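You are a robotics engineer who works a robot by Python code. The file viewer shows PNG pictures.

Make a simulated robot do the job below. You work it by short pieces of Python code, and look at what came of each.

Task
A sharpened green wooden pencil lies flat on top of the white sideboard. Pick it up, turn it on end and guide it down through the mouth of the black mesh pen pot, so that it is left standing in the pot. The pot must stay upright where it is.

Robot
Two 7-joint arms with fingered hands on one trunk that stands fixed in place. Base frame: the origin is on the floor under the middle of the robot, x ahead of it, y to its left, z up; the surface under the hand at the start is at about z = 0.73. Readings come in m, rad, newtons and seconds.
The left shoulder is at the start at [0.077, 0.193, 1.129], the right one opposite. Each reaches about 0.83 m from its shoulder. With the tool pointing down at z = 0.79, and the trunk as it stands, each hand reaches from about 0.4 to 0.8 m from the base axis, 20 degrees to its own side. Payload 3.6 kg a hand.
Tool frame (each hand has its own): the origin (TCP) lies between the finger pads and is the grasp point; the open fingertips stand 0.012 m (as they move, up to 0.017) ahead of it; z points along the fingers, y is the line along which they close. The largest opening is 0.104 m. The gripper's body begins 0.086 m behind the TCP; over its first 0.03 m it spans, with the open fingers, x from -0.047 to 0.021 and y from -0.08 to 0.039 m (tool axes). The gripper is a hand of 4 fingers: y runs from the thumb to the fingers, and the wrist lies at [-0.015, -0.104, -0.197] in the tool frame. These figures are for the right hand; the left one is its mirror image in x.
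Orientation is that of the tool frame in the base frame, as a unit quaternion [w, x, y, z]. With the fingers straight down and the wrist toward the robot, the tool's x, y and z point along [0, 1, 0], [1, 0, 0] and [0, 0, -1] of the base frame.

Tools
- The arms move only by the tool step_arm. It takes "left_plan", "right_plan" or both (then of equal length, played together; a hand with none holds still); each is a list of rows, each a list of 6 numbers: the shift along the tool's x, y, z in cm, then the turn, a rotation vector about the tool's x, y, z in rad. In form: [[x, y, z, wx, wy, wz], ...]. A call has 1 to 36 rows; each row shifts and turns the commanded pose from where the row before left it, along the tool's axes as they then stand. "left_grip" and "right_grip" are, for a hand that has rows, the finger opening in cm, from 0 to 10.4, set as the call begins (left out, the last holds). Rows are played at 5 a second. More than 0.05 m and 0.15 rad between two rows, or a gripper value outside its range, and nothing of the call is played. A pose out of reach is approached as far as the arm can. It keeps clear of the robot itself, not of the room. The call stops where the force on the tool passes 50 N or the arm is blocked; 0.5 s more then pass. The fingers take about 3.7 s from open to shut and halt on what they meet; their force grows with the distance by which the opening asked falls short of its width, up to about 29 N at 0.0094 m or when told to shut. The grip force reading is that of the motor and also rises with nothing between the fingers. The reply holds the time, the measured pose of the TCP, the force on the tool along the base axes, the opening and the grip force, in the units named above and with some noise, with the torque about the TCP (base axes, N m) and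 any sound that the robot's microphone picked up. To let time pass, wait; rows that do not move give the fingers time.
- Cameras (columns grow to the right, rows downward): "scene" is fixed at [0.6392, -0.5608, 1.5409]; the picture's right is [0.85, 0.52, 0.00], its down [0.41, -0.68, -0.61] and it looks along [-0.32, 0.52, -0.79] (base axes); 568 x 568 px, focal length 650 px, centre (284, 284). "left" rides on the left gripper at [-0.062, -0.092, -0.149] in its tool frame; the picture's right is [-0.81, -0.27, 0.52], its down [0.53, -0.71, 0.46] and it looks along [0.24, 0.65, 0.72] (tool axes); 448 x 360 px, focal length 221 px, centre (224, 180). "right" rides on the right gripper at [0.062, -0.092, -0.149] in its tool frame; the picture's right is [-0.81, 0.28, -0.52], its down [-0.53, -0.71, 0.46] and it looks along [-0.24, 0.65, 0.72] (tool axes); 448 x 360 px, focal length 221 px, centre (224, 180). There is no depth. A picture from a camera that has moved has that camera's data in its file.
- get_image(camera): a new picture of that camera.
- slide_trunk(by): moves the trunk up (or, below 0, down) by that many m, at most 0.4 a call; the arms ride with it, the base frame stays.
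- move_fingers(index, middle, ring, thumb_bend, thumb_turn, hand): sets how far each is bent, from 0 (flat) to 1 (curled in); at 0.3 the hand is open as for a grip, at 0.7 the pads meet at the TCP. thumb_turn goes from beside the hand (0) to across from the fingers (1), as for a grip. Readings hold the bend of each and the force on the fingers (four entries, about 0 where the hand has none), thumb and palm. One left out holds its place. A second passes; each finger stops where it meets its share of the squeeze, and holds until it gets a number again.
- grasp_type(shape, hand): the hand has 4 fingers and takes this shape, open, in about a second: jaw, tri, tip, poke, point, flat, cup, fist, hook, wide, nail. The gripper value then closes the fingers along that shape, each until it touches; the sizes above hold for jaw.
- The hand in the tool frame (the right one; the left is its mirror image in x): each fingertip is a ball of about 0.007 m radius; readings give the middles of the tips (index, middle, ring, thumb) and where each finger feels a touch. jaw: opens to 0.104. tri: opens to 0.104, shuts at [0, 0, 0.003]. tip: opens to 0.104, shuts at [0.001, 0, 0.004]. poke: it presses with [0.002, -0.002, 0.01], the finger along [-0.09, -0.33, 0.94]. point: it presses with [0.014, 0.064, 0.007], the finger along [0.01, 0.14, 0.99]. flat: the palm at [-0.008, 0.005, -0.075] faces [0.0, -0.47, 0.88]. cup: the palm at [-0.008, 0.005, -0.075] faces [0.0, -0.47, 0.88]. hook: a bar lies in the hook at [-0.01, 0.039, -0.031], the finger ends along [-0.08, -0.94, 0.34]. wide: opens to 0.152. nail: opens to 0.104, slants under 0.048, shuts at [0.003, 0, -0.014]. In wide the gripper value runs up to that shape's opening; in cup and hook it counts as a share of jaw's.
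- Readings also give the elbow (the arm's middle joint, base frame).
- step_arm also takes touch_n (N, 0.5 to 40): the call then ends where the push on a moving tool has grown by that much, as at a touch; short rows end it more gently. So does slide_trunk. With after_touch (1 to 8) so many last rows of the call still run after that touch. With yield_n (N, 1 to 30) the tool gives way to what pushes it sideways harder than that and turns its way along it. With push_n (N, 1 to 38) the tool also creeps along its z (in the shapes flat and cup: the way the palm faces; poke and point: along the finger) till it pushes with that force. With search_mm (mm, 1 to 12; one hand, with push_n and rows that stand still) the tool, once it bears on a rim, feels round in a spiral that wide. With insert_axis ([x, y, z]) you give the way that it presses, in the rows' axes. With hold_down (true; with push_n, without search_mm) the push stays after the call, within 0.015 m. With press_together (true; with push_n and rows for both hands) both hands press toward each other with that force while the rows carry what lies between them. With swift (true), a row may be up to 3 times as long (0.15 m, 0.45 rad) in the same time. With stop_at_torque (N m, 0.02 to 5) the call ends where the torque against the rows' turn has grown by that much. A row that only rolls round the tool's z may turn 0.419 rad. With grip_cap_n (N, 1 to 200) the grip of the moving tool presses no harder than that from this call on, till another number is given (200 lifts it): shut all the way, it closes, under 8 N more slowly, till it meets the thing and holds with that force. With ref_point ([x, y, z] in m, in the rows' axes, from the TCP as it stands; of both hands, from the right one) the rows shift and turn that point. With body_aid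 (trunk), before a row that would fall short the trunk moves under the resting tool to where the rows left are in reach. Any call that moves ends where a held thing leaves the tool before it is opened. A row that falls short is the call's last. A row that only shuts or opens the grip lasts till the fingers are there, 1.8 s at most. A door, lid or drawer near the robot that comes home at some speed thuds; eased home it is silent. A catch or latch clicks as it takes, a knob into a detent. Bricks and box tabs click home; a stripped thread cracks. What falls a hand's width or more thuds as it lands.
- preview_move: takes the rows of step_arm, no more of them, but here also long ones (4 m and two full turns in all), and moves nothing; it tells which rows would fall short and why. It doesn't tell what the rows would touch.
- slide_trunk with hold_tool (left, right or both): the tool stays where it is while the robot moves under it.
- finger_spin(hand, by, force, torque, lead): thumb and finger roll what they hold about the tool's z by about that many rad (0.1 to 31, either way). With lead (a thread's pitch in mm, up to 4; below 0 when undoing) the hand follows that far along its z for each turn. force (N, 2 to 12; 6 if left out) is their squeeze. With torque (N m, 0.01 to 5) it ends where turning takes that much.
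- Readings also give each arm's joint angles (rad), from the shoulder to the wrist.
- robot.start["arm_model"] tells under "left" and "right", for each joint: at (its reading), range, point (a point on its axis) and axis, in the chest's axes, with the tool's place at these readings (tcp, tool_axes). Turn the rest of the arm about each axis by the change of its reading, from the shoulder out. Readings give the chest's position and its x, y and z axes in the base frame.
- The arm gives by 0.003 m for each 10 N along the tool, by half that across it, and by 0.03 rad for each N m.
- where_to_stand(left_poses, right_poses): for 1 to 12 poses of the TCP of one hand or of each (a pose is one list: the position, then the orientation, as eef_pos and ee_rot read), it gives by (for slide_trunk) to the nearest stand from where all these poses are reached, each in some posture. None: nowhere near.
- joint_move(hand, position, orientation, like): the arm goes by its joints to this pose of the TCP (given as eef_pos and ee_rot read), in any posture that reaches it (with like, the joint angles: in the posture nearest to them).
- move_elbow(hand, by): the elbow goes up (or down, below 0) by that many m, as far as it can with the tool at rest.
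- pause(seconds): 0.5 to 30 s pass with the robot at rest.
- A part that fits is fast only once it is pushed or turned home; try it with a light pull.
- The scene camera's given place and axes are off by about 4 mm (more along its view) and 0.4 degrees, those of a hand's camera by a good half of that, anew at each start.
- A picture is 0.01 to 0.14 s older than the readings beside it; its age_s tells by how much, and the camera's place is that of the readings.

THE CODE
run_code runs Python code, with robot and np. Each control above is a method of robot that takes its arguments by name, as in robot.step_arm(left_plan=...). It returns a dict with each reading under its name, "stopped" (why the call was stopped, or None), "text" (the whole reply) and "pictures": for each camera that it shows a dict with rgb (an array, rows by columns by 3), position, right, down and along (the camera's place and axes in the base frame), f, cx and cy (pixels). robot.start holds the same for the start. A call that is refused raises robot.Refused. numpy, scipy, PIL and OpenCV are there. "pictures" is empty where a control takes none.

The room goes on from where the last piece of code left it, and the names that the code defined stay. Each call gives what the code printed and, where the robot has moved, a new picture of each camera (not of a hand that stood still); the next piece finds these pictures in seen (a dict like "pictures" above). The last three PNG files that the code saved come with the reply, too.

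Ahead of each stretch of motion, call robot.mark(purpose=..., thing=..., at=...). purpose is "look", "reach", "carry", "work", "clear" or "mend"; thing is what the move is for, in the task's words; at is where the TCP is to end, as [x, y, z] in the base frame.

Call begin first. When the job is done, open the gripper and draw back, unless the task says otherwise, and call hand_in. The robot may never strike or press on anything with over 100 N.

Request:
begin()

```text
The code runs in /workdir/runs/start0.
time_s: 0.0
left_eef_pos: [0.3539, 0.0006, 1.1171]
left_ee_rot: [0.0, 0.708, 0.706, 0.0]
left_contact_force: [-0.9, 0.5, -0.3]
left_wrist_torque: [0.02, -0.05, 0.0]
left_opening: 0.1036
left_grasp_force: 0.0
left_shape: jaw
left_bend: [0.3, 0.3, 0.3, 0.3, 0.97]
left_finger forces: [0.0, 0.0, 0.0, 0.1, 0.0, 0.0]
left_fingertips: [[-0.0058, 0.058, 0.0028], [0.0112, 0.0593, 0.0044], [0.0283, 0.0601, 0.0001], [-0.0007, -0.0591, 0.0021]]
left_joint angles: [2.466, 0.356, -1.14, 2.262, -1.581, 1.993, -1.299]
left_elbow: [0.3565, 0.2771, 1.2477]
right_eef_pos: [0.3955, -0.4335, 1.0233]
right_ee_rot: [0.0, 0.707, 0.707, 0.0]
right_contact_force: [-0.3, 0.0, -0.6]
right_wrist_torque: [0.01, 0.01, 0.0]
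right_opening: 0.1034
right_grasp_force: 0.0
right_shape: jaw
right_bend: [0.3, 0.3, 0.3, 0.3, 0.97]
right_finger forces: [0.1, 0.0, 0.0, 0.1, 0.0, 0.0]
right_fingertips: [[0.0068, 0.0579, 0.0023], [-0.0118, 0.0595, 0.0044], [-0.0281, 0.0592, -0.0001], [-0.0001, -0.0586, 0.0021]]
right_joint angles: [0.11, 1.244, 1.002, 2.121, -1.751, 1.569, -2.875]
right_elbow: [0.0574, -0.4938, 1.0498]
trunk travel left (down, up): [-0.362, 0.175]
chest position: [0.0597, 0.0007, 1.1393]
chest axes: [[0.8578, -0.0002, -0.5141], [0.0002, 1.0, 0.0], [0.5141, -0.0001, 0.8578]]
at 0 s; pictures: scene, right, left
```

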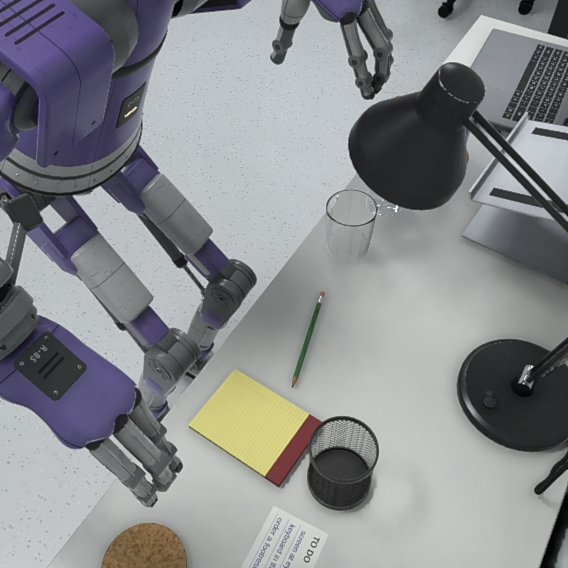

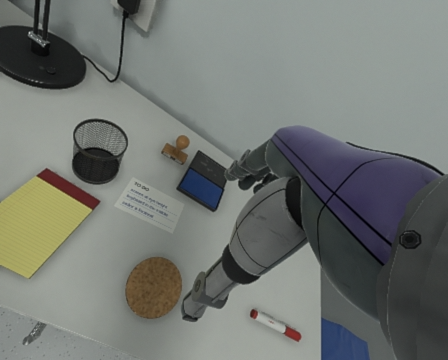

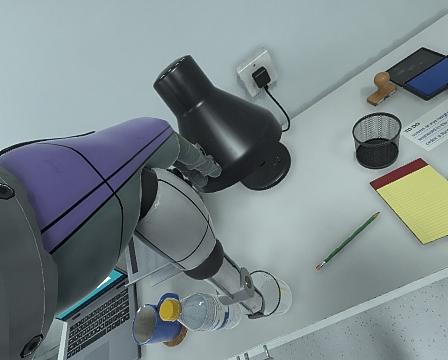

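```python
from PIL import Image
import json
S=robot.start
for k,v in S.items():
    if k not in('pictures','text'): print(k,v)
for c,p in S['pictures'].items():
    print(c,{k:v for k,v in p.items() if k!='rgb'})
def save(rgb,name,box=None,s=3):
    im=Image.fromarray(np.asarray(rgb).astype('uint8'))
    if box: im=im.crop(box)
    im=im.resize((int(im.width*s),int(im.height*s)),Image.BICUBIC); im.save(name)
P0=S['pictures']
save(P0['scene']['rgb'],'a.png',(260,270,400,530),5)
save(P0['left']['rgb'],'b.png',(290,90,448,290),6)
save(P0['right']['rgb'],'c.png',(0,90,180,290),5)
```

```text
stopped None
time_s 0.0
left_eef_pos [0.3539, 0.0006, 1.1171]
left_ee_rot [0.0, 0.708, 0.706, 0.0]
left_contact_force [-0.9, 0.5, -0.3]
left_wrist_torque [0.02, -0.05, 0.0]
left_opening 0.1036
left_grasp_force 0.0
left_shape jaw
left_bend [0.3, 0.3, 0.3, 0.3, 0.97]
left_finger forces [0.0, 0.0, 0.0, 0.1, 0.0, 0.0]
left_fingertips [[-0.0058, 0.058, 0.0028], [0.0112, 0.0593, 0.0044], [0.0283, 0.0601, 0.0001], [-0.0007, -0.0591, 0.0021]]
left_joint angles [2.466, 0.356, -1.14, 2.262, -1.581, 1.993, -1.299]
left_elbow [0.3565, 0.2771, 1.2477]
right_eef_pos [0.3955, -0.4335, 1.0233]
right_ee_rot [0.0, 0.707, 0.707, 0.0]
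right_contact_force [-0.3, 0.0, -0.6]
right_wrist_torque [0.01, 0.01, 0.0]
right_opening 0.1034
right_grasp_force 0.0
right_shape jaw
right_bend [0.3, 0.3, 0.3, 0.3, 0.97]
right_finger forces [0.1, 0.0, 0.0, 0.1, 0.0, 0.0]
right_fingertips [[0.0068, 0.0579, 0.0023], [-0.0118, 0.0595, 0.0044], [-0.0281, 0.0592, -0.0001], [-0.0001, -0.0586, 0.0021]]
right_joint angles [0.11, 1.244, 1.002, 2.121, -1.751, 1.569, -2.875]
right_elbow [0.0574, -0.4938, 1.0498]
trunk travel left (down, up) [-0.362, 0.175]
chest position [0.0597, 0.0007, 1.1393]
chest axes [[0.8578, -0.0002, -0.5141], [0.0002, 1.0, 0.0], [0.5141, -0.0001, 0.8578]]
arm_model {'left': {'at': [2.4665, 0.35552, -1.139, 2.2623, -1.58092, 1.99317, -1.29783], 'range': [[-1.15192, 2.96706], [-0.40143, 2.56563], [-2.56563, 2.56563], [0.03491, 2.51327], [-2.86234, 2.86234], [-2.00713, 2.00713], [-3.00197, 3.00197]], 'point': [[0.02, 0.1246, 0.0], [0.02, 0.1926, 0.0], [0.0748, 0.2252, 0.0685], [0.199, 0.2764, 0.2431], [0.1662, 0.1875, 0.2621], [0.0736, 0.0156, 0.2474], [0.1246, 0.0155, 0.2268]], 'axis': [[0.0, -1.0, 0.0], [-0.7806, 0.0, 0.625], [-0.5859, -0.3481, -0.7318], [0.8, -0.3923, -0.454], [0.473, 0.8779, 0.075], [0.3609, -0.2707, 0.8924], [-0.927, 0.0005, 0.375]], 'slides': [False, False, False, False, False, False, False], 'tcp': [0.2646, 0.0005, 0.132], 'tool_axes': [[0.0009, 1.0, 0.0009], [0.8574, -0.0012, 0.5146], [0.5146, 0.0003, -0.8574]]}, 'right': {'at': [0.11083, 1.24477, 1.0013, 2.11988, -1.75074, 1.56923, -2.87456], 'range': [[-1.15192, 2.96706], [-0.40143, 2.56563], [-2.56563, 2.56563], [0.03491, 2.51327], [-2.86234, 2.86234], [-2.00713, 2.00713], [-3.00197, 3.00197]], 'point': [[0.02, -0.1246, 0.0], [0.02, -0.1926, 0.0], [0.0233, -0.2813, -0.0298], [0.0441, -0.4961, -0.0744], [0.0853, -0.4994, 0.013], [0.1564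, -0.4476, 0.1879], [0.2074, -0.4476, 0.1673]], 'axis': [[0.0, -1.0, 0.0], [-0.9939, 0.0, -0.1106], [0.0354, -0.9473, -0.3182], [-0.8935, -0.1726, 0.4145], [0.3634, 0.2643, 0.8934], [-0.0996, 0.9644, -0.2448], [0.9269, 0.0004, -0.3753]], 'slides': [False, False, False, False, False, False, False], 'tcp': [0.3475, -0.4325, 0.0725], 'tool_axes': [[-0.0005, 1.0, -0.0003], [0.8576, 0.0006, 0.5144], [0.5144, 0.0001, -0.8576]]}}
scene {'position': array([ 0.6392, -0.5608,  1.5409]), 'right': array([0.8549, 0.5188, 0.    ]), 'down': array([ 0.4098, -0.6754, -0.6131]), 'along': array([-0.318 ,  0.5241, -0.79  ]), 'f': 650.3, 'cx': 284.0, 'cy': 284.0, 'age_s': 0.024}
right {'position': array([ 0.3043, -0.3698,  1.1702]), 'right': array([ 0.2756, -0.8107,  0.5165]), 'down': array([-0.712 , -0.5332, -0.4569]), 'along': array([ 0.6458, -0.2419, -0.7242]), 'f': 220.9, 'cx': 224.0, 'cy': 180.0, 'age_s': 0.039}
left {'position': array([ 0.2626, -0.0611,  1.2651]), 'right': array([-0.2743, -0.8109, -0.5168]), 'down': array([-0.7123,  0.5324, -0.4572]), 'along': array([ 0.646 ,  0.2427, -0.7238]), 'f': 220.9, 'cx': 224.0, 'cy': 180.0, 'age_s': 0.032}
at 0 s; pictures: a.png, b.png, c.png
```

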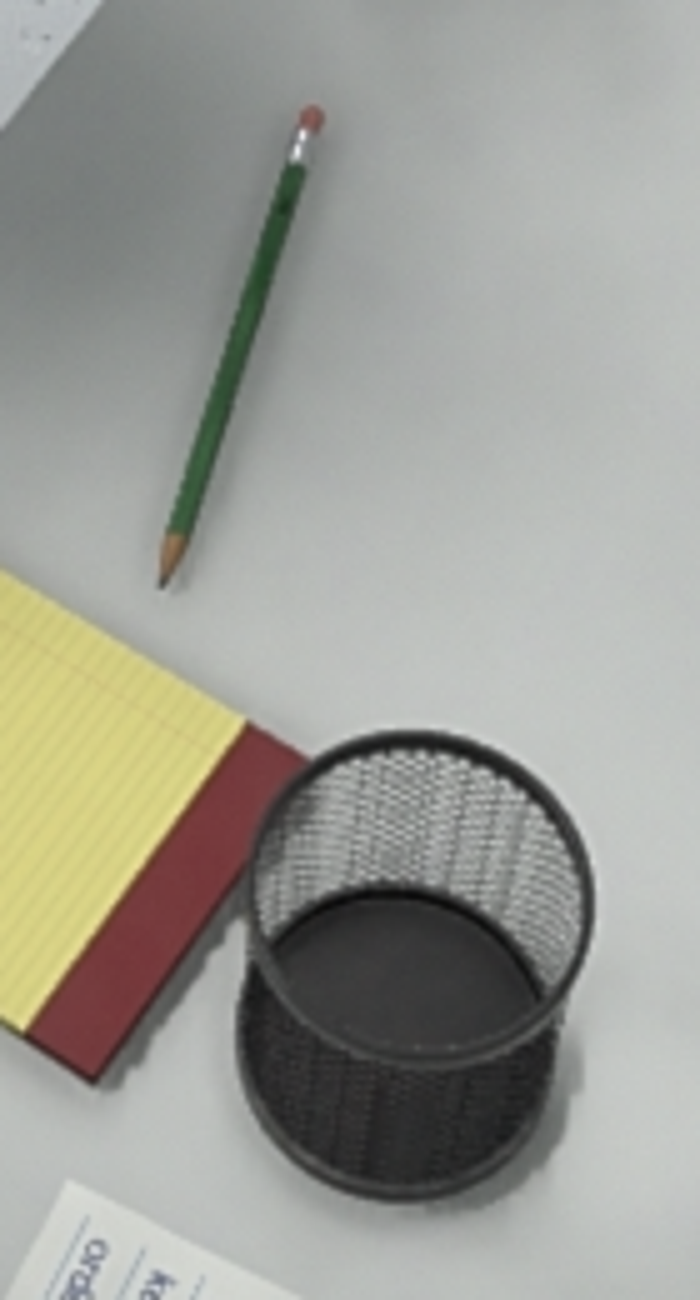

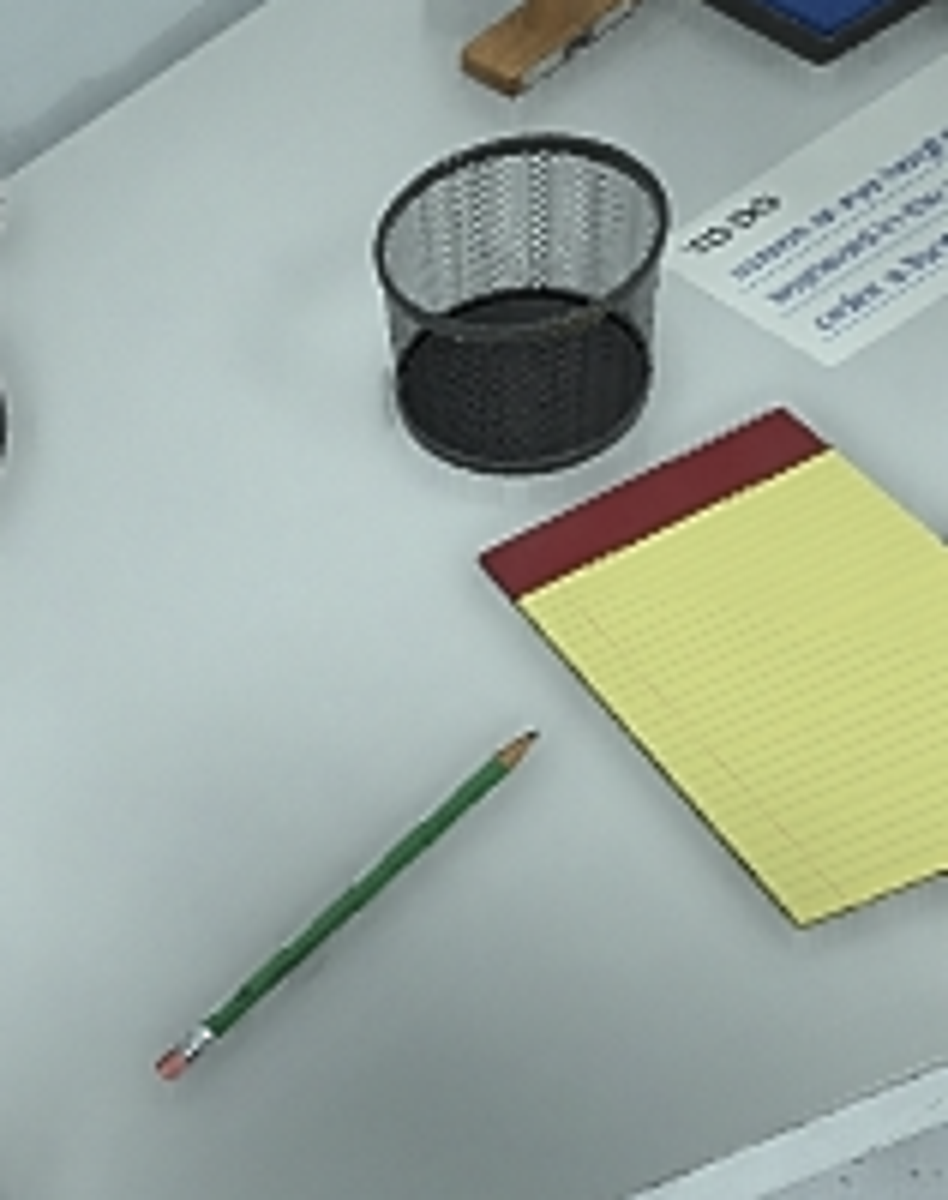

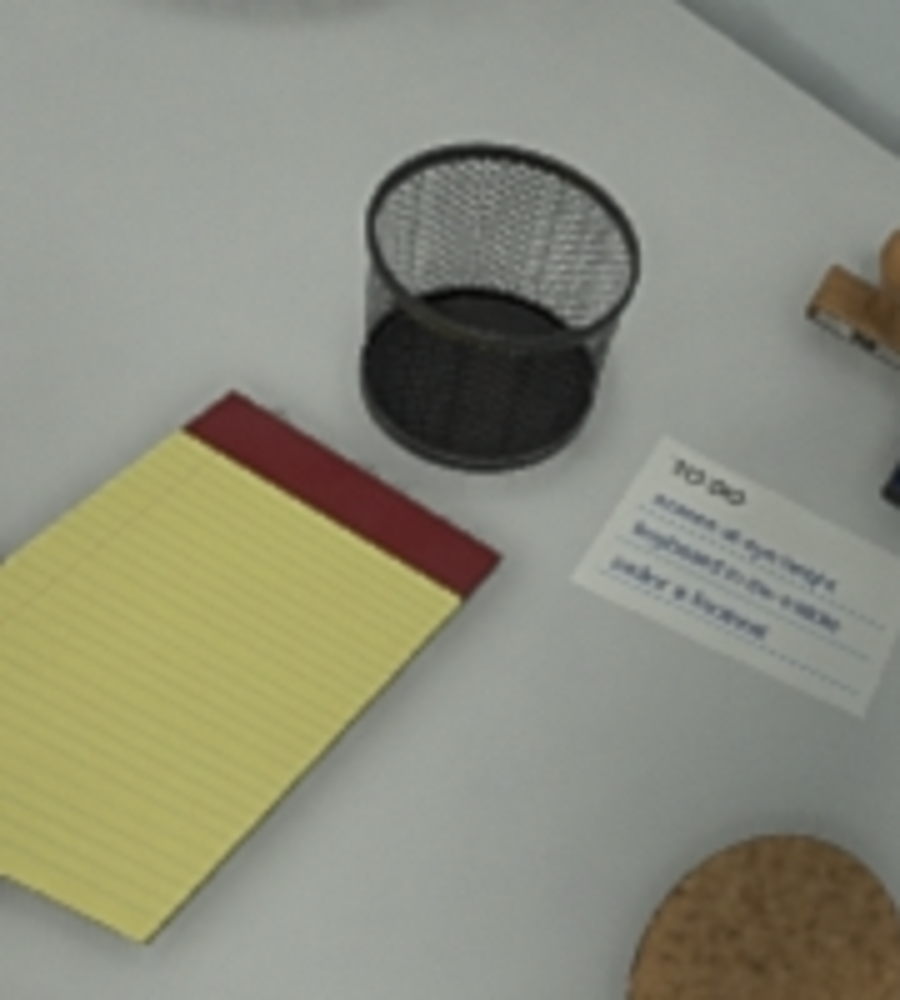

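```python
def ray(p,u,v):
    d=np.array(p['along'])+(u-p['cx'])/p['f']*np.array(p['right'])+(v-p['cy'])/p['f']*np.array(p['down'])
    return np.array(p['position']),d/np.linalg.norm(d)
def onz(p,u,v,z):
    o,d=ray(p,u,v); return o+d*(z-o[2])/d[2]
def tri(rs):
    A=np.zeros((3,3));b=np.zeros(3)
    for o,d in rs:
        M=np.eye(3)-np.outer(d,d);A+=M;b+=M@o
    x=np.linalg.solve(A,b)
    return x.round(4),[round(float(np.linalg.norm(np.cross(x-o,d))),4) for o,d in rs]
def proj(p,X):
    d=np.array(X)-np.array(p['position']); z=d@np.array(p['along'])
    return np.stack([p['cx']+p['f']*(d@np.array(p['right']))/z,p['cy']+p['f']*(d@np.array(p['down']))/z],-1)
sc=lambda x,y:ray(P0['scene'],260+x/5,270+y/5)
le=lambda x,y:ray(P0['left'],290+x/6,90+y/6)
ri=lambda x,y:ray(P0['right'],x/5,90+y/5)
print('tip',tri([sc(161,589),le(539,733)]))
print('eraser',tri([sc(314,108),le(160,1074)]))
print('pad c1',tri([sc(97,1080),le(783,407),ri(502,556)]))
print('pad c2',tri([le(480,557),ri(233,391)]))
print('pad c3',tri([sc(247,720),le(519,600),ri(183,431)]))
print('pad c4',tri([sc(25,1032),le(834,448),ri(462,598)]))
print('note',tri([sc(68,1180),le(668,266),ri(668,436)]))
print('pot top',tri([sc(422,897),le(522,236),ri(503,246)]))
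print('pot bot',tri([sc(397,1040),le(524,380),ri(480,377)]))
save(P0['scene']['rgb'],'a.png',None,2)
save(P0['left']['rgb'],'b.png',None,3)
save(P0['right']['rgb'],'c.png',None,3)
```

```text
tip (array([ 0.4211, -0.177 ,  0.7369]), [0.0012, 0.0012])
eraser (array([ 0.3758, -0.0074,  0.7367]), [0.0018, 0.0018])
pad c1 (array([ 0.4786, -0.3059,  0.7404]), [0.0013, 0.0022, 0.0025])
pad c2 (array([ 0.4839, -0.2011,  0.7411]), [0.0014, 0.0014])
pad c3 (array([ 0.4625, -0.2011,  0.7416]), [0.0014, 0.0019, 0.0008])
pad c4 (array([ 0.4572, -0.3049,  0.7421]), [0.0017, 0.0021, 0.0022])
note (array([ 0.5166, -0.3256,  0.7834]), [0.0296, 0.0269, 0.0123])
pot top (array([ 0.5373, -0.2573,  0.8275]), [0.0015, 0.0025, 0.0032])
pot bot (array([ 0.5377, -0.2571,  0.7392]), [0.0013, 0.0019, 0.0025])
at 0 s; pictures: a.png, b.png, c.png
```

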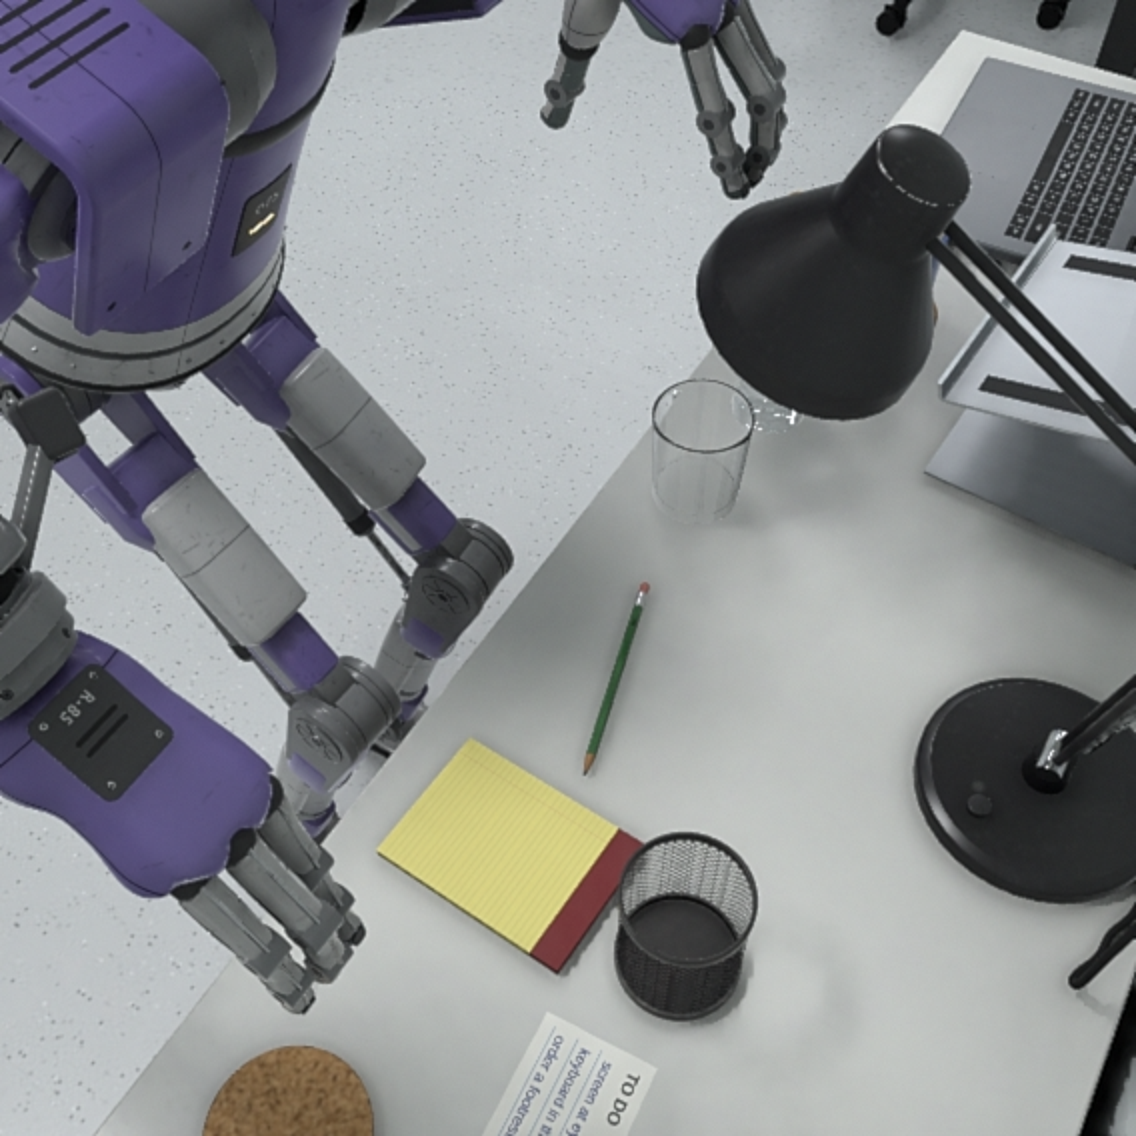

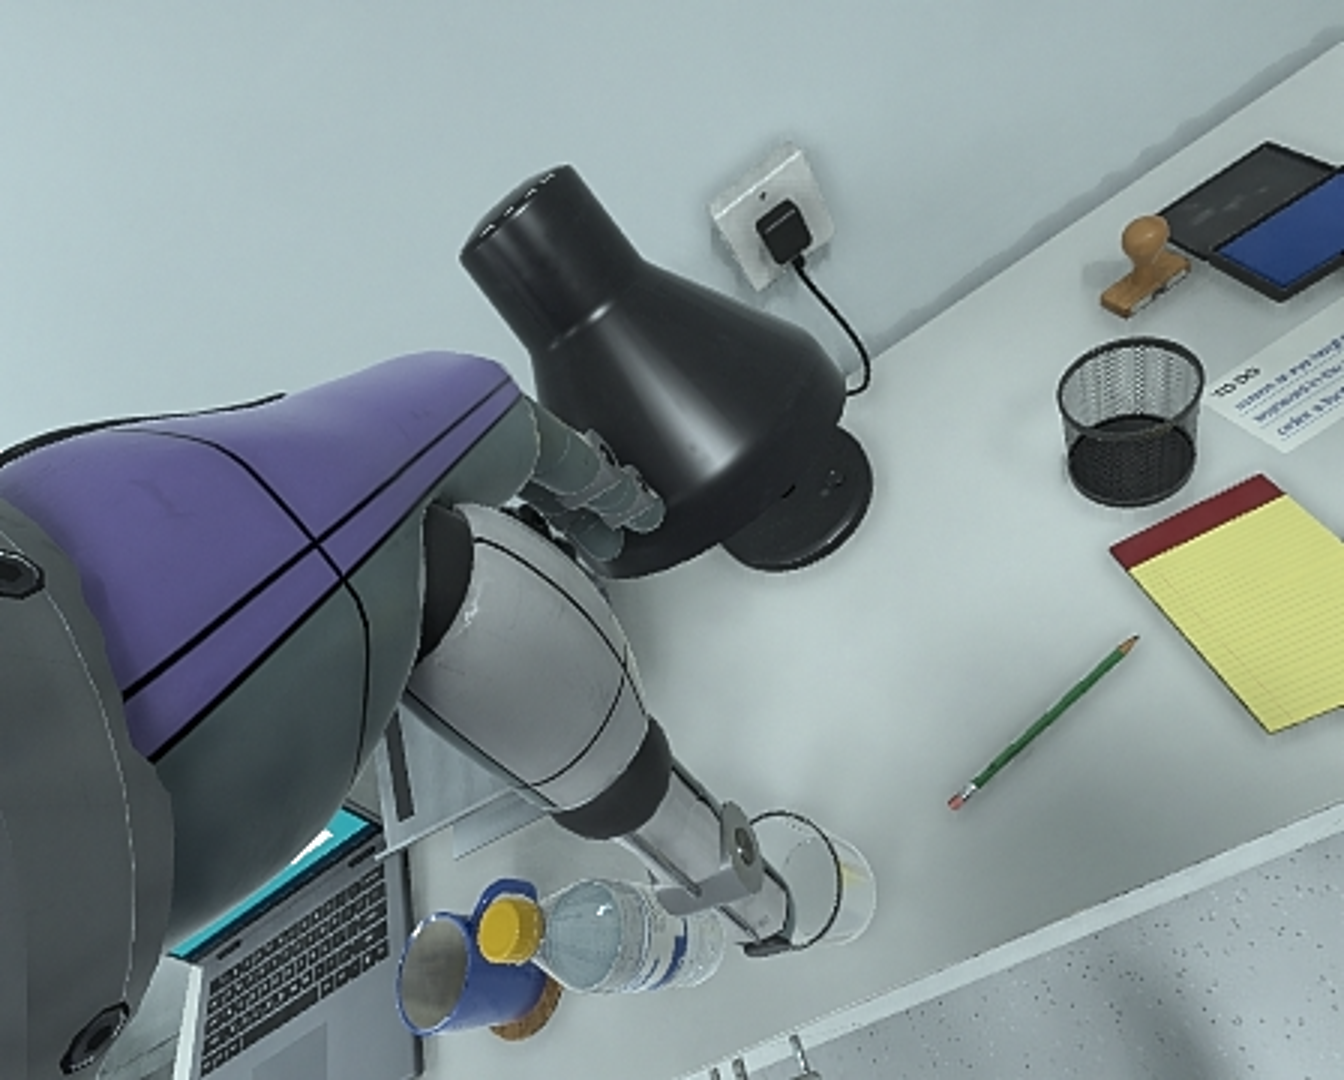

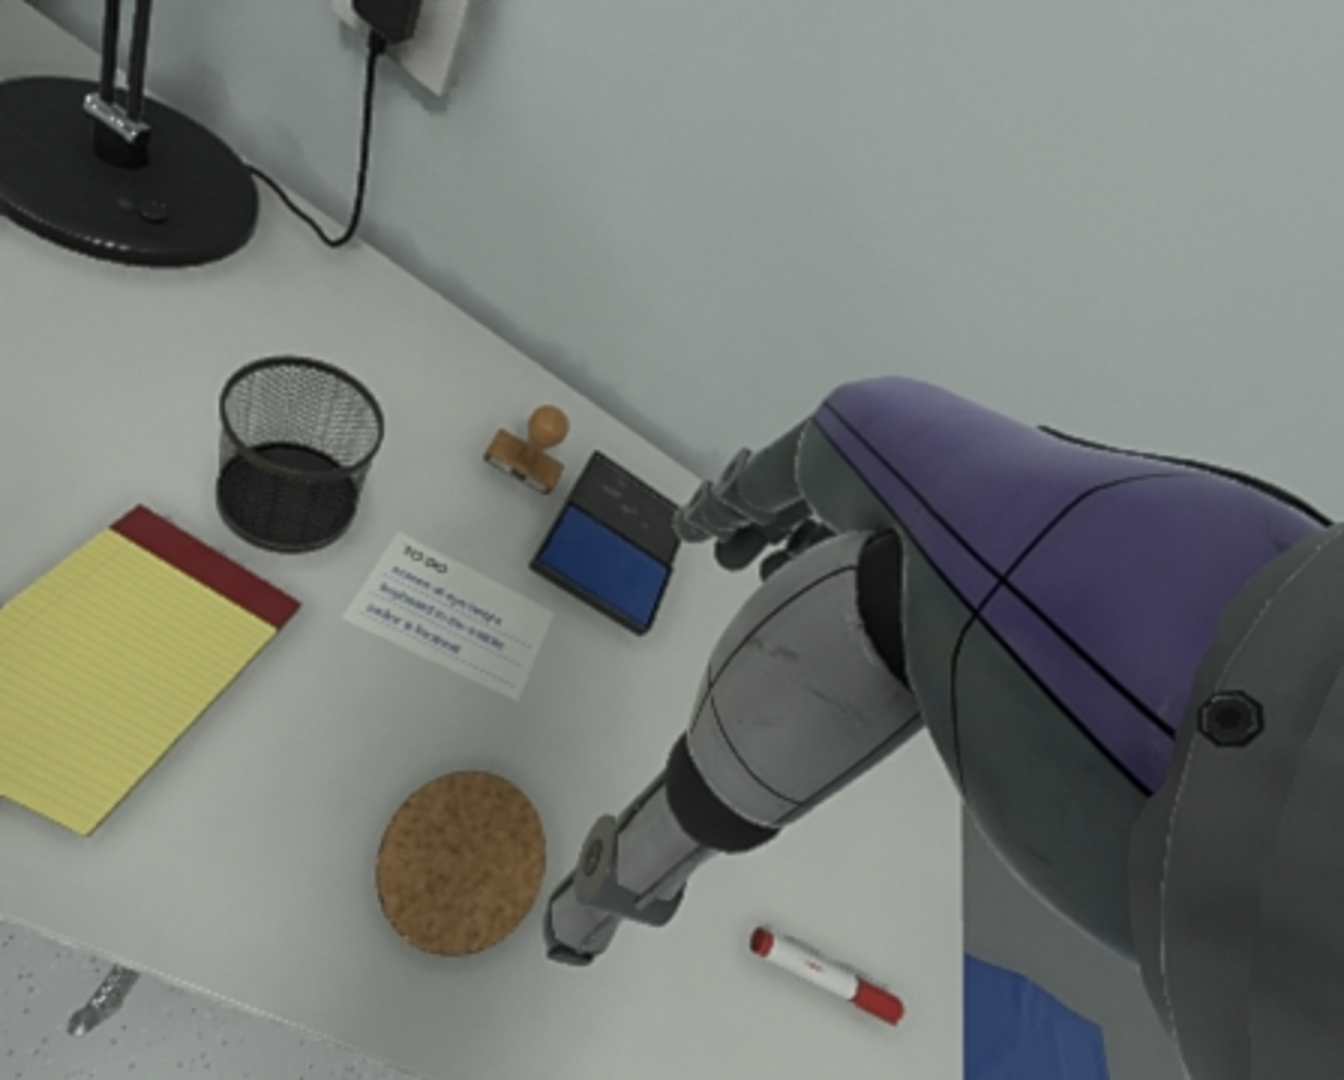

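```python
from scipy.spatial.transform import Rotation as R, Slerp
s2=lambda x,y:ray(P0['scene'],x/2,y/2); l3=lambda x,y:ray(P0['left'],x/3,y/3); r3=lambda x,y:ray(P0['right'],x/3,y/3)
print('lamp top',tri([s2(922,165),l3(516,208)]))
print('lamp wide',tri([s2(815,305),l3(705,450)]))
print('lamp base',tri([s2(1048,770),r3(122,152)]))
print('glass top',tri([s2(702,415),l3(778,880)]))
print('note',tri([s2(547,1012),l3(1287,452),r3(343,617)]),tri([s2(657,1068),l3(1204,402),r3(401,531)]))
print('stamp',tri([l3(1145,237),r3(548,425)]))
for uv in [(110,1120),(400,740),(640,440)]: print('edge',onz(P0['scene'],uv[0]/2,uv[1]/2,0.733))
def Rq(q): return R.from_quat([q[1],q[2],q[3],q[0]])
def qR(r): x=r.as_quat(); return [float(x[3]),float(x[0]),float(x[1]),float(x[2])]
def frame(x,z):
    x=np.array(x,float);z=np.array(z,float);z/=np.linalg.norm(z);x=x-z*(x@z);x/=np.linalg.norm(x)
    return R.from_matrix(np.stack([x,np.cross(z,x),z],1))
def rows_from(p,r,poses):
    out=[]
    for p2,r2 in poses:
        out.append([float(a) for a in np.r_[100*r.inv().apply(np.array(p2)-p),(r.inv()*r2).as_rotvec()]]); p,r=np.array(p2),r2
    return out
tip=np.array([0.4211,-0.177,0.7369]); era=np.array([0.3758,-0.0074,0.7367])
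u=(era-tip);L=np.linalg.norm(u);u/=L;print(L,u)
G=tip+u*0.135; Rg=frame(u,[0,0,-1])
p0=np.array(S['right_eef_pos']);r0=Rq(S['right_ee_rot'])
pot=np.array([0.5375,-0.2572])
for yaw in (20,40,60,80):
    a=np.radians(yaw);Rp=frame([0,0,1],[np.cos(a),np.sin(a),0])
    poses=[(G+[0,0,0.08],Rg),(G,Rg),(G+[0,0,0.08],Rg),([*pot,0.99],Rp),([*pot,0.88],Rp)]
    pv=robot.preview_move(right_plan=rows_from(p0,r0,poses)); print(yaw,pv['text'])
print(pv)
```

```text
lamp top (array([ 0.5099, -0.0241,  1.1762]), [0.0029, 0.0029])
lamp wide (array([ 0.4703, -0.0239,  1.0695]), [0.0003, 0.0003])
lamp base (array([ 0.6934, -0.0219,  0.7576]), [0.0012, 0.0012])
glass top (array([0.3616, 0.1013, 0.8209]), [0.0029, 0.0029])
note (array([ 0.4851, -0.3296,  0.736 ]), [0.0016, 0.0023, 0.0021]) (array([ 0.5578, -0.325 ,  0.7334]), [0.0011, 0.0026, 0.0015])
stamp (array([ 0.673 , -0.3689,  0.7934]), [0.0029, 0.0029])
edge [ 0.29677958 -0.51867907  0.733     ]
edge [ 0.29210985 -0.2197079   0.733     ]
edge [0.29484766 0.12489481 0.733     ]
0.17554569205765203 [-0.25805247  0.96613023 -0.0011393 ]
20 right hand would fall short: row 1, 2, 3, 4, 5 (row 1: joint 4 at its end (1 is at the shoulder); short by 0.268 m and 0.157 rad; another posture of the arm reaches the last pose; with body_aid the robot looks for a place from which the rows are in reach)
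right fingertips at the last pose, as now bent (base frame): [[0.56, -0.31, 0.885], [0.561, -0.31, 0.868], [0.558, -0.312, 0.851], [0.519, -0.2, 0.879]]
40 right hand would fall short: row 1, 2, 3, 4, 5 (row 1: joint 4 at its end (1 is at the shoulder); short by 0.268 m and 0.157 rad; another posture of the arm reaches the last pose; with body_aid the robot looks for a place from which the rows are in reach)
right fingertips at the last pose, as now bent (base frame): [[0.577, -0.299, 0.885], [0.578, -0.299, 0.868], [0.575, -0.301, 0.851], [0.501, -0.21, 0.879]]
60 right hand would fall short: row 1, 2, 3, 4, 5 (row 1: joint 4 at its end (1 is at the shoulder); short by 0.268 m and 0.157 rad; another posture of the arm reaches the last pose; with body_aid the robot looks for a place from which the rows are in reach)
right fingertips at the last pose, as now bent (base frame): [[0.589, -0.283, 0.885], [0.591, -0.282, 0.868], [0.589, -0.286, 0.851], [0.487, -0.225, 0.879]]
80 right hand would fall short: row 1, 2, 3, 4 (row 1: joint 4 at its end (1 is at the shoulder); short by 0.268 m and 0.157 rad; another posture of the arm reaches the last pose; with body_aid the robot looks for a place from which the rows are in reach)
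right fingertips at the last pose, as now bent (base frame): [[0.595, -0.263, 0.885], [0.596, -0.262, 0.868], [0.596, -0.266, 0.851], [0.48, -0.244, 0.879]]
{'stopped': None, 'text': 'right hand would fall short: row 1, 2, 3, 4 (row 1: joint 4 at its end (1 is at the shoulder); short by 0.268 m and 0.157 rad; another posture of the arm reaches the last pose; with body_aid the robot looks for a place from which the rows are in reach)\nright fingertips at the last pose, as now bent (base frame): [[0.595, -0.263, 0.885], [0.596, -0.262, 0.868], [0.596, -0.266, 0.851], [0.48, -0.244, 0.879]]', 'right hand would fall short': 'row 1, 2, 3, 4 (row 1: joint 4 at its end (1 is at the shoulder); short by 0.268 m and 0.157 rad; another posture of the arm reaches the last pose; with body_aid the robot looks for a place from which the rows are in reach)', 'right fingertips at the last pose, as now bent (base frame)': [[0.595, -0.263, 0.885], [0.596, -0.262, 0.868], [0.596, -0.266, 0.851], [0.48, -0.244, 0.879]], 'pictures': {}}
at 0 s; pictures: scene
```

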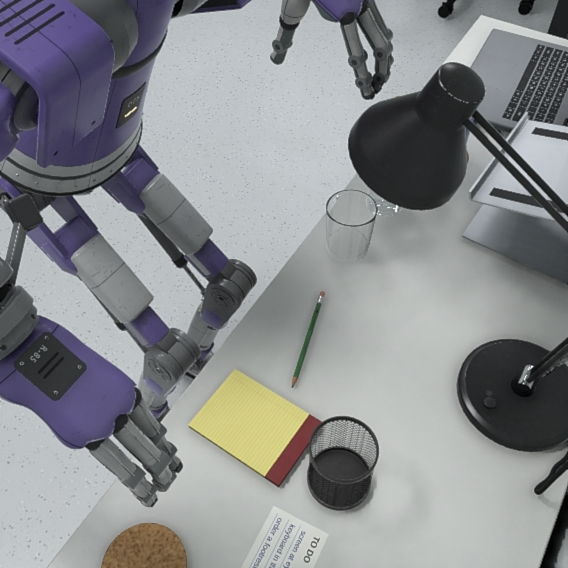

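```python
from scipy.optimize import least_squares
AM=S['arm_model']
def fk(q,side='right',st=None,full=False):
    st=st or S
    m=AM[side];C=np.array(st['chest axes']).T;c=np.array(st['chest position'])
    Rm=np.eye(3);t=np.zeros(3);pts=[]
    for i in range(7):
        a=np.array(m['axis'][i]);a/=np.linalg.norm(a);p=np.array(m['point'][i])
        pts.append(c+C@(Rm@p+t))
        Ri=R.from_rotvec(a*(q[i]-m['at'][i])).as_matrix()
        t=t+Rm@(p-Ri@p);Rm=Rm@Ri
    P=c+C@(Rm@np.array(m['tcp'])+t);Ro=C@Rm@np.array(m['tool_axes']).T
    return (P,Ro,np.array(pts)) if full else (P,Ro)
q0=np.array(S['right_joint angles'])
np.set_printoptions(precision=4,suppress=True,linewidth=150)
print(fk(q0,full=True)); print(fk(S['left_joint angles'],'left',full=True))
def ik(p,r,qs,side='right',st=None,w=0.003):
    rg=np.array(AM[side]['range']);Rm=r.as_matrix()
    def f(q):
        P,Ro=fk(q,side,st);return np.r_[P-p,0.2*R.from_matrix(Ro@Rm.T).as_rotvec(),w*(q-qs)]
    s=least_squares(f,np.clip(qs,rg[:,0]+.021,rg[:,1]-.021),bounds=(rg[:,0]+.02,rg[:,1]-.02))
    return s.x,np.linalg.norm(s.fun[:6])
rng=np.random.default_rng(0)
for name,p,r in [('grasp',G,Rg),('pre',G+[0,0,.08],Rg)]:
    for k in range(6):
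        q,e=ik(p,r,q0+(rng.normal(size=7)*0.7 if k else 0));print(name,q.round(2),round(e,4),fk(q,full=True)[2][[3,5]].ravel().round(3))
print(robot.where_to_stand(right_poses=[list(map(float,G))+qR(Rg)])['text'])
```

```text
(array([ 0.3948, -0.4317,  1.0227]), array([[-0.001 ,  1.0001,  0.0007],
       [ 1.    ,  0.001 , -0.0003],
       [-0.0004,  0.0007, -1.0001]]), array([[ 0.0768, -0.1239,  1.129 ],
       [ 0.0768, -0.1919,  1.129 ],
       [ 0.0643, -0.2806,  1.1017],
       [ 0.059 , -0.4953,  1.0526],
       [ 0.1393, -0.4986,  1.1064],
       [ 0.2902, -0.4468,  1.2199],
       [ 0.3233, -0.4468,  1.176 ]]))
(array([0.3547, 0.0013, 1.1162]), array([[ 0.0014,  1.    , -0.0003],
       [ 1.    , -0.0014,  0.0014],
       [ 0.0014, -0.0003, -1.    ]]), array([[0.0769, 0.1253, 1.129 ],
       [0.0769, 0.1933, 1.129 ],
       [0.1591, 0.2259, 1.1596],
       [0.3555, 0.2772, 1.2453],
       [0.3372, 0.1882, 1.2785],
       [0.2504, 0.0162, 1.3135],
       [0.2835, 0.0162, 1.2695]]))
grasp [ 1.78  0.64 -2.    2.26 -2.84  1.31 -1.46] 0.0044 [ 0.325 -0.358  1.032  0.294 -0.086  0.937]
grasp [ 1.8   0.64 -2.02  2.27 -2.84  1.31 -1.44] 0.0042 [ 0.327 -0.356  1.035  0.294 -0.086  0.937]
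grasp [ 1.85  0.62 -2.07  2.27 -2.84  1.3  -1.39] 0.0035 [ 0.333 -0.351  1.045  0.293 -0.086  0.937]
grasp [ 1.77  0.65 -1.98  2.26 -2.84  1.32 -1.47] 0.0046 [ 0.323 -0.359  1.03   0.294 -0.086  0.937]
grasp [ 1.79  0.64 -2.01  2.27 -2.84  1.31 -1.45] 0.0042 [ 0.326 -0.357  1.034  0.294 -0.086  0.937]
grasp [-1.13  2.55  0.9   2.28 -2.84  1.18 -1.26] 0.0117 [ 0.345 -0.348  1.084  0.297 -0.101  0.941]
pre [-1.13  2.48  1.17  2.44 -2.64  1.39 -1.43] 0.0002 [ 0.337 -0.363  1.091  0.289 -0.088  1.014]
pre [ 1.1   0.62 -1.05  2.44 -2.84  1.7  -2.14] 0.0005 [ 0.232 -0.352  0.909  0.29  -0.089  1.014]
pre [-0.97  2.55  1.01  2.44 -2.63  1.32 -1.29] 0.0002 [ 0.349 -0.347  1.129  0.289 -0.088  1.014]
pre [-0.97  2.55  1.    2.44 -2.63  1.31 -1.29] 0.0004 [ 0.349 -0.347  1.13   0.29  -0.088  1.014]
pre [-0.97  2.55  1.    2.44 -2.63  1.31 -1.29] 0.0003 [ 0.349 -0.347  1.13   0.289 -0.088  1.014]
pre [-1.13  2.48  1.17  2.44 -2.64  1.39 -1.43] 0.0003 [ 0.337 -0.363  1.091  0.289 -0.088  1.014]
by: 0.0
at 0 s; pictures: scene
```

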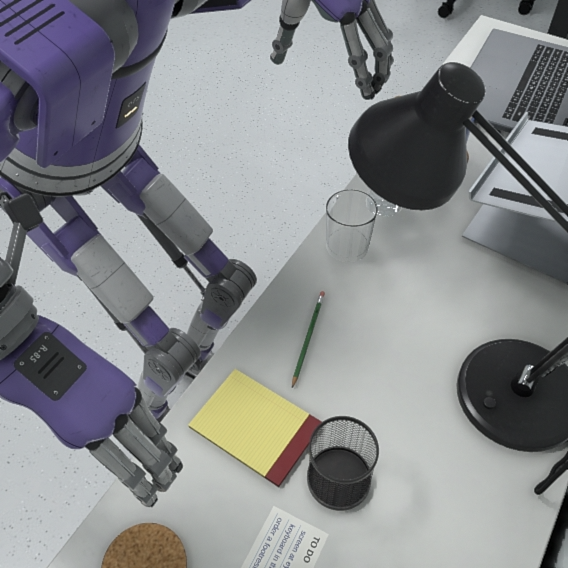

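```python
def swivel(q,side='right',st=None):
    pts=fk(q,side,st,True)[2];s,e,w=pts[1],pts[3],pts[5]
    n=(w-s)/np.linalg.norm(w-s);d=np.array([0,0,-1.]);d-=n*(d@n);d/=np.linalg.norm(d);o=np.cross(d,n)*(1 if side=='right' else -1)
    return np.arctan2((e-s)@o,(e-s)@d)
def iks(p,r,sw,qs,side='right',st=None):
    Rm=r.as_matrix()
    def f(q):
        P,Ro=fk(q,side,st);return np.r_[P-p,0.2*R.from_matrix(Ro@Rm.T).as_rotvec(),0.1*(swivel(q,side,st)-sw)]
    s=least_squares(f,qs);return s.x,np.linalg.norm(s.fun)
print('start swivel',np.degrees(swivel(q0)),np.degrees(swivel(S['left_joint angles'],'left')))
def table(name,p,r,side='right',qs=None,st=None):
    print(name);q=np.array(qs if qs is not None else [1.1,0.6,-1.0,2.2,-2.6,1.5,-2.0])
    for sw in range(15,136,15):
        q,e=iks(np.array(p),r,np.radians(sw),q,side,st);print('  ',sw,q.round(2),round(e,4),fk(q,side,st,True)[2][3].round(3))
table('start',p0,r0,qs=q0)
table('grasp',G,Rg);table('pre',G+[0,0,.05],Rg)
for yaw in (30,60,85):
    a=np.radians(yaw);Rp=frame([0,0,1],[np.cos(a),np.sin(a),0])
    table(f'pot hi {yaw}',[*pot,0.99],Rp);table(f'pot lo {yaw}',[*pot,0.88],Rp)
```

```text
start swivel 57.64521014131121 92.82203418796567
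start
   15 [ 0.99  0.78  0.64  2.11 -2.17  2.19 -3.14] 0.0 [ 0.188 -0.425  0.951]
   30 [ 0.78  0.96  0.66  2.11 -1.99  1.98 -3.01] 0.0 [ 0.138 -0.458  0.975]
   45 [ 0.5   1.13  0.76  2.11 -1.85  1.76 -2.92] 0.0 [ 0.093 -0.482  1.012]
   60 [ 0.02  1.26  1.07  2.11 -1.73  1.53 -2.87] 0.0 [ 0.054 -0.497  1.062]
   75 [-0.77  1.31  1.69  2.11 -1.62  1.3  -2.85] 0.0 [ 0.025 -0.501  1.119]
   90 [-1.47  1.22  2.21  2.11 -1.5   1.06 -2.85] 0.0 [ 0.008 -0.493  1.18 ]
   105 [-1.86  1.07  2.43  2.11 -1.37  0.83 -2.89] 0.0 [ 0.004 -0.475  1.242]
   120 [-2.11  0.9   2.49  2.11 -1.17  0.61 -3.  ] 0.0 [ 0.012 -0.447  1.299]
   135 [-2.3   0.72  2.49  2.11 -0.82  0.41 -3.26] 0.0 [ 0.034 -0.412  1.348]
grasp
   15 [ 0.49  0.28 -0.6   2.27 -3.19  1.47 -2.73] 0.0 [ 0.086 -0.262  0.824]
   30 [ 0.65  0.46 -0.78  2.27 -3.12  1.48 -2.48] 0.0 [ 0.128 -0.311  0.844]
   45 [ 0.85  0.6  -1.01  2.27 -3.05  1.46 -2.24] 0.0 [ 0.175 -0.348  0.875]
   60 [ 1.12  0.69 -1.3   2.27 -2.99  1.43 -1.99] 0.0 [ 0.224 -0.37   0.917]
   75 [ 1.41  0.72 -1.62  2.27 -2.93  1.39 -1.75] 0.0 [ 0.271 -0.375  0.965]
   90 [ 1.71  0.67 -1.94  2.27 -2.89  1.33 -1.5 ] 0.0 [ 0.313 -0.365  1.016]
   105 [ 1.95  0.56 -2.21  2.27 -2.86  1.27 -1.26] 0.0 [ 0.347 -0.338  1.068]
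   120 [ 2.14  0.4  -2.42  2.27 -2.85  1.2  -1.01] 0.0 [ 0.372 -0.297  1.116]
   135 [ 2.28  0.22 -2.59  2.27 -2.86  1.13 -0.76] 0.0 [ 0.384 -0.245  1.158]
pre
   15 [ 0.58  0.24 -0.59  2.38 -3.16  1.67 -2.75] 0.0 [ 0.112 -0.251  0.823]
   30 [ 0.73  0.43 -0.75  2.38 -3.06  1.66 -2.49] 0.0 [ 0.153 -0.303  0.846]
   45 [ 0.93  0.58 -0.97  2.38 -2.96  1.63 -2.25] 0.0 [ 0.197 -0.343  0.882]
   60 [ 1.19  0.69 -1.24  2.38 -2.87  1.57 -2.  ] 0.0 [ 0.242 -0.368  0.929]
   75 [ 1.5   0.73 -1.56  2.38 -2.8   1.5  -1.76] 0.0 [ 0.284 -0.377  0.984]
   90 [ 1.8   0.69 -1.87  2.38 -2.75  1.41 -1.53] 0.0 [ 0.32  -0.37   1.043]
   105 [ 2.07  0.59 -2.15  2.38 -2.73  1.31 -1.29] 0.0 [ 0.348 -0.346  1.102]
   120 [ 2.28  0.44 -2.37  2.38 -2.72  1.21 -1.05] 0.0 [ 0.367 -0.307  1.157]
   135 [ 2.44  0.26 -2.54  2.38 -2.75  1.11 -0.8 ] 0.0 [ 0.374 -0.256  1.204]
pot hi 30
   15 [ 0.42  0.2   0.18  2.33 -3.08  0.66 -1.4 ] 0.0 [ 0.068 -0.26   0.823]
   30 [ 0.39  0.43  0.07  2.33 -3.31  0.67 -1.  ] 0.0 [ 0.062 -0.325  0.846]
   45 [ 0.38  0.67 -0.05  2.33 -3.51  0.74 -0.63] 0.0 [ 0.067 -0.383  0.881]
   60 [ 0.43  0.9  -0.2   2.33 -3.64  0.85 -0.31] 0.0 [ 0.082 -0.432  0.927]
   75 [ 0.56  1.12 -0.44  2.33 -3.72  0.97 -0.04] 0.0 [ 0.106 -0.467  0.981]
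   90 [ 0.98  1.3  -0.96  2.33 -3.76  1.11  0.19] 0.0 [ 0.138 -0.486  1.039]
   105 [ 1.9   1.32 -1.98  2.33 -3.75  1.26  0.41] 0.0 [ 0.175 -0.488  1.097]
   120 [ 2.45  1.16 -2.62  2.33 -3.72  1.4   0.62] 0.0 [ 0.215 -0.473  1.151]
   135 [ 2.63  0.95 -2.89  2.33 -3.66  1.53  0.83] 0.0 [ 0.254 -0.441  1.197]
pot lo 30
   15 [ 0.29  0.15  0.15  2.05 -3.2   0.25 -1.34] 0.0 [ 0.029 -0.242  0.823]
   30 [ 0.27  0.36  0.    2.05 -3.81  0.34 -0.58] 0.0 [ 0.028 -0.303  0.84 ]
   45 [ 0.29  0.58 -0.16  2.05 -4.05  0.5  -0.18] 0.0 [ 0.04  -0.358  0.866]
   60 [ 0.36  0.79 -0.35  2.05 -4.12  0.69  0.06] 0.0 [ 0.064 -0.406  0.9  ]
   75 [ 0.52  0.98 -0.62  2.05 -4.13  0.89  0.24] 0.0 [ 0.097 -0.441  0.94 ]
   90 [ 0.84  1.12 -1.05  2.05 -4.09  1.08  0.4 ] 0.0 [ 0.138 -0.462  0.982]
   105 [ 1.36  1.17 -1.67  2.05 -4.03  1.26  0.55] 0.0 [ 0.183 -0.468  1.025]
   120 [ 1.83  1.09 -2.25  2.05 -3.94  1.43  0.71] 0.0 [ 0.231 -0.457  1.065]
   135 [ 2.09  0.92 -2.62  2.05 -3.83  1.59  0.88] 0.0 [ 0.277 -0.432  1.099]
pot hi 60
   15 [ 0.57  0.28  0.46  2.05 -1.86  0.9  -2.33] 0.0 [ 0.111 -0.29   0.833]
   30 [ 0.48  0.48  0.34  2.05 -1.8   0.68 -2.24] 0.0 [ 0.087 -0.344  0.855]
   45 [ 0.4   0.68  0.24  2.05 -1.75  0.45 -2.16] 0.0 [ 0.072 -0.394  0.89 ]
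   60 [ 0.35  0.89  0.13  2.05 -1.74  0.22 -2.04] 0.0 [ 0.068 -0.438  0.935]
   75 [ 0.32  1.11 -0.    2.05 -0.24 -0.02 -3.41] 0.0 [ 0.075 -0.471  0.987]
   90 [ 0.39  1.32 -0.22  2.05 -1.41 -0.24 -2.12] 0.0 [ 0.093 -0.493  1.043]
   105 [ 1.38  1.5  -1.35  2.05 -1.39 -0.46 -2.  ] 0.0 [ 0.119 -0.501  1.1  ]
   120 [ 2.77  1.35 -2.87  2.05 -1.34 -0.69 -1.92] 0.0 [ 0.153 -0.495  1.152]
   135 [ 2.87  1.14 -3.12  2.05 -1.27 -0.91 -1.83] 0.0 [ 0.192 -0.475  1.197]
pot lo 60
   15 [ 0.48  0.19  0.43  1.79 -1.6   0.81 -2.81] 0.0 [ 0.084 -0.264  0.824]
   30 [ 0.41  0.38  0.28  1.79 -1.43  0.6  -2.83] 0.0 [ 0.066 -0.315  0.841]
   45 [ 0.36  0.57  0.13  1.79 -1.17  0.39 -2.95] 0.0 [ 0.059 -0.364  0.868]
   60 [ 0.35  0.77 -0.04  1.79 -0.59  0.23 -3.39] 0.0 [ 0.063 -0.408  0.902]
   75 [ 0.39  0.96 -0.25  1.79  0.54  0.22 -4.38] 0.0 [ 0.078 -0.444  0.943]
   90 [ 0.55  1.14 -0.55  1.79  1.15  0.38 -4.85] 0.0 [ 0.103 -0.47   0.986]
   105 [ 0.97  1.28 -1.12  1.79  1.42  0.59 -4.98] 0.0 [ 0.136 -0.483  1.03 ]
   120 [ 1.67  1.28 -1.97  1.79  1.59  0.8  -5.01] 0.0 [ 0.175 -0.484  1.07 ]
   135 [ 2.11  1.16 -2.56  1.79  1.73  1.01 -4.98] 0.0 [ 0.217 -0.471  1.105]
pot hi 85
   15 [ 0.8   0.42  0.44  1.65 -1.44  1.29 -2.63] 0.0 [ 0.175 -0.329  0.865]
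   30 [ 0.73  0.59  0.29  1.65 -1.26  1.1  -2.68] 0.0 [ 0.151 -0.372  0.884]
   45 [ 0.67  0.77  0.14  1.65 -1.03  0.92 -2.78] 0.0 [ 0.135 -0.412  0.914]
   60 [ 0.66  0.95 -0.04  1.65 -0.75  0.76 -2.94] 0.0 [ 0.128 -0.446  0.952]
   75 [ 0.72  1.14 -0.27  1.65 -0.38  0.65 -3.2 ] 0.0 [ 0.129 -0.472  0.998]
   90 [ 0.97  1.3  -0.69  1.65  0.06  0.62 -3.53] 0.0 [ 0.139 -0.488  1.047]
   105 [ 1.73  1.38 -1.63  1.65  0.48  0.67 -3.85] 0.0 [ 0.157 -0.493  1.095]
   120 [ 2.44  1.29 -2.5   1.65  0.83  0.79 -4.09] 0.0 [ 0.183 -0.487  1.141]
   135 [ 2.66  1.12 -2.9   1.65  1.09  0.96 -4.24] 0.0 [ 0.213 -0.47   1.18 ]
pot lo 85
   15 [ 0.74  0.35  0.43  1.39 -1.39  1.31 -2.99] 0.0 [ 0.161 -0.309  0.851]
   30 [ 0.68  0.5   0.24  1.39 -1.17  1.14 -3.04] 0.0 [ 0.144 -0.347  0.865]
   45 [ 0.66  0.66  0.05  1.39 -0.93  0.99 -3.14] 0.0 [ 0.134 -0.384  0.888]
   60 [ 0.67  0.82 -0.16  1.39 -0.64  0.87 -3.29] 0.0 [ 0.133 -0.416  0.918]
   75 [ 0.74  0.97 -0.43  1.39 -0.3   0.79 -3.5 ] 0.0 [ 0.14  -0.443  0.952]
   90 [ 0.92  1.1  -0.79  1.39  0.07  0.77 -3.75] 0.0 [ 0.155 -0.461  0.989]
   105 [ 1.26  1.19 -1.31  1.39  0.43  0.81 -3.99] 0.0 [ 0.177 -0.47   1.026]
   120 [ 1.69  1.18 -1.91  1.39  0.75  0.91 -4.17] 0.0 [ 0.205 -0.47   1.061]
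   135 [ 2.01  1.09 -2.41  1.39  1.03  1.04 -4.31] 0.0 [ 0.236 -0.459  1.091]
at 0 s; pictures: none, as the robot has not moved
```

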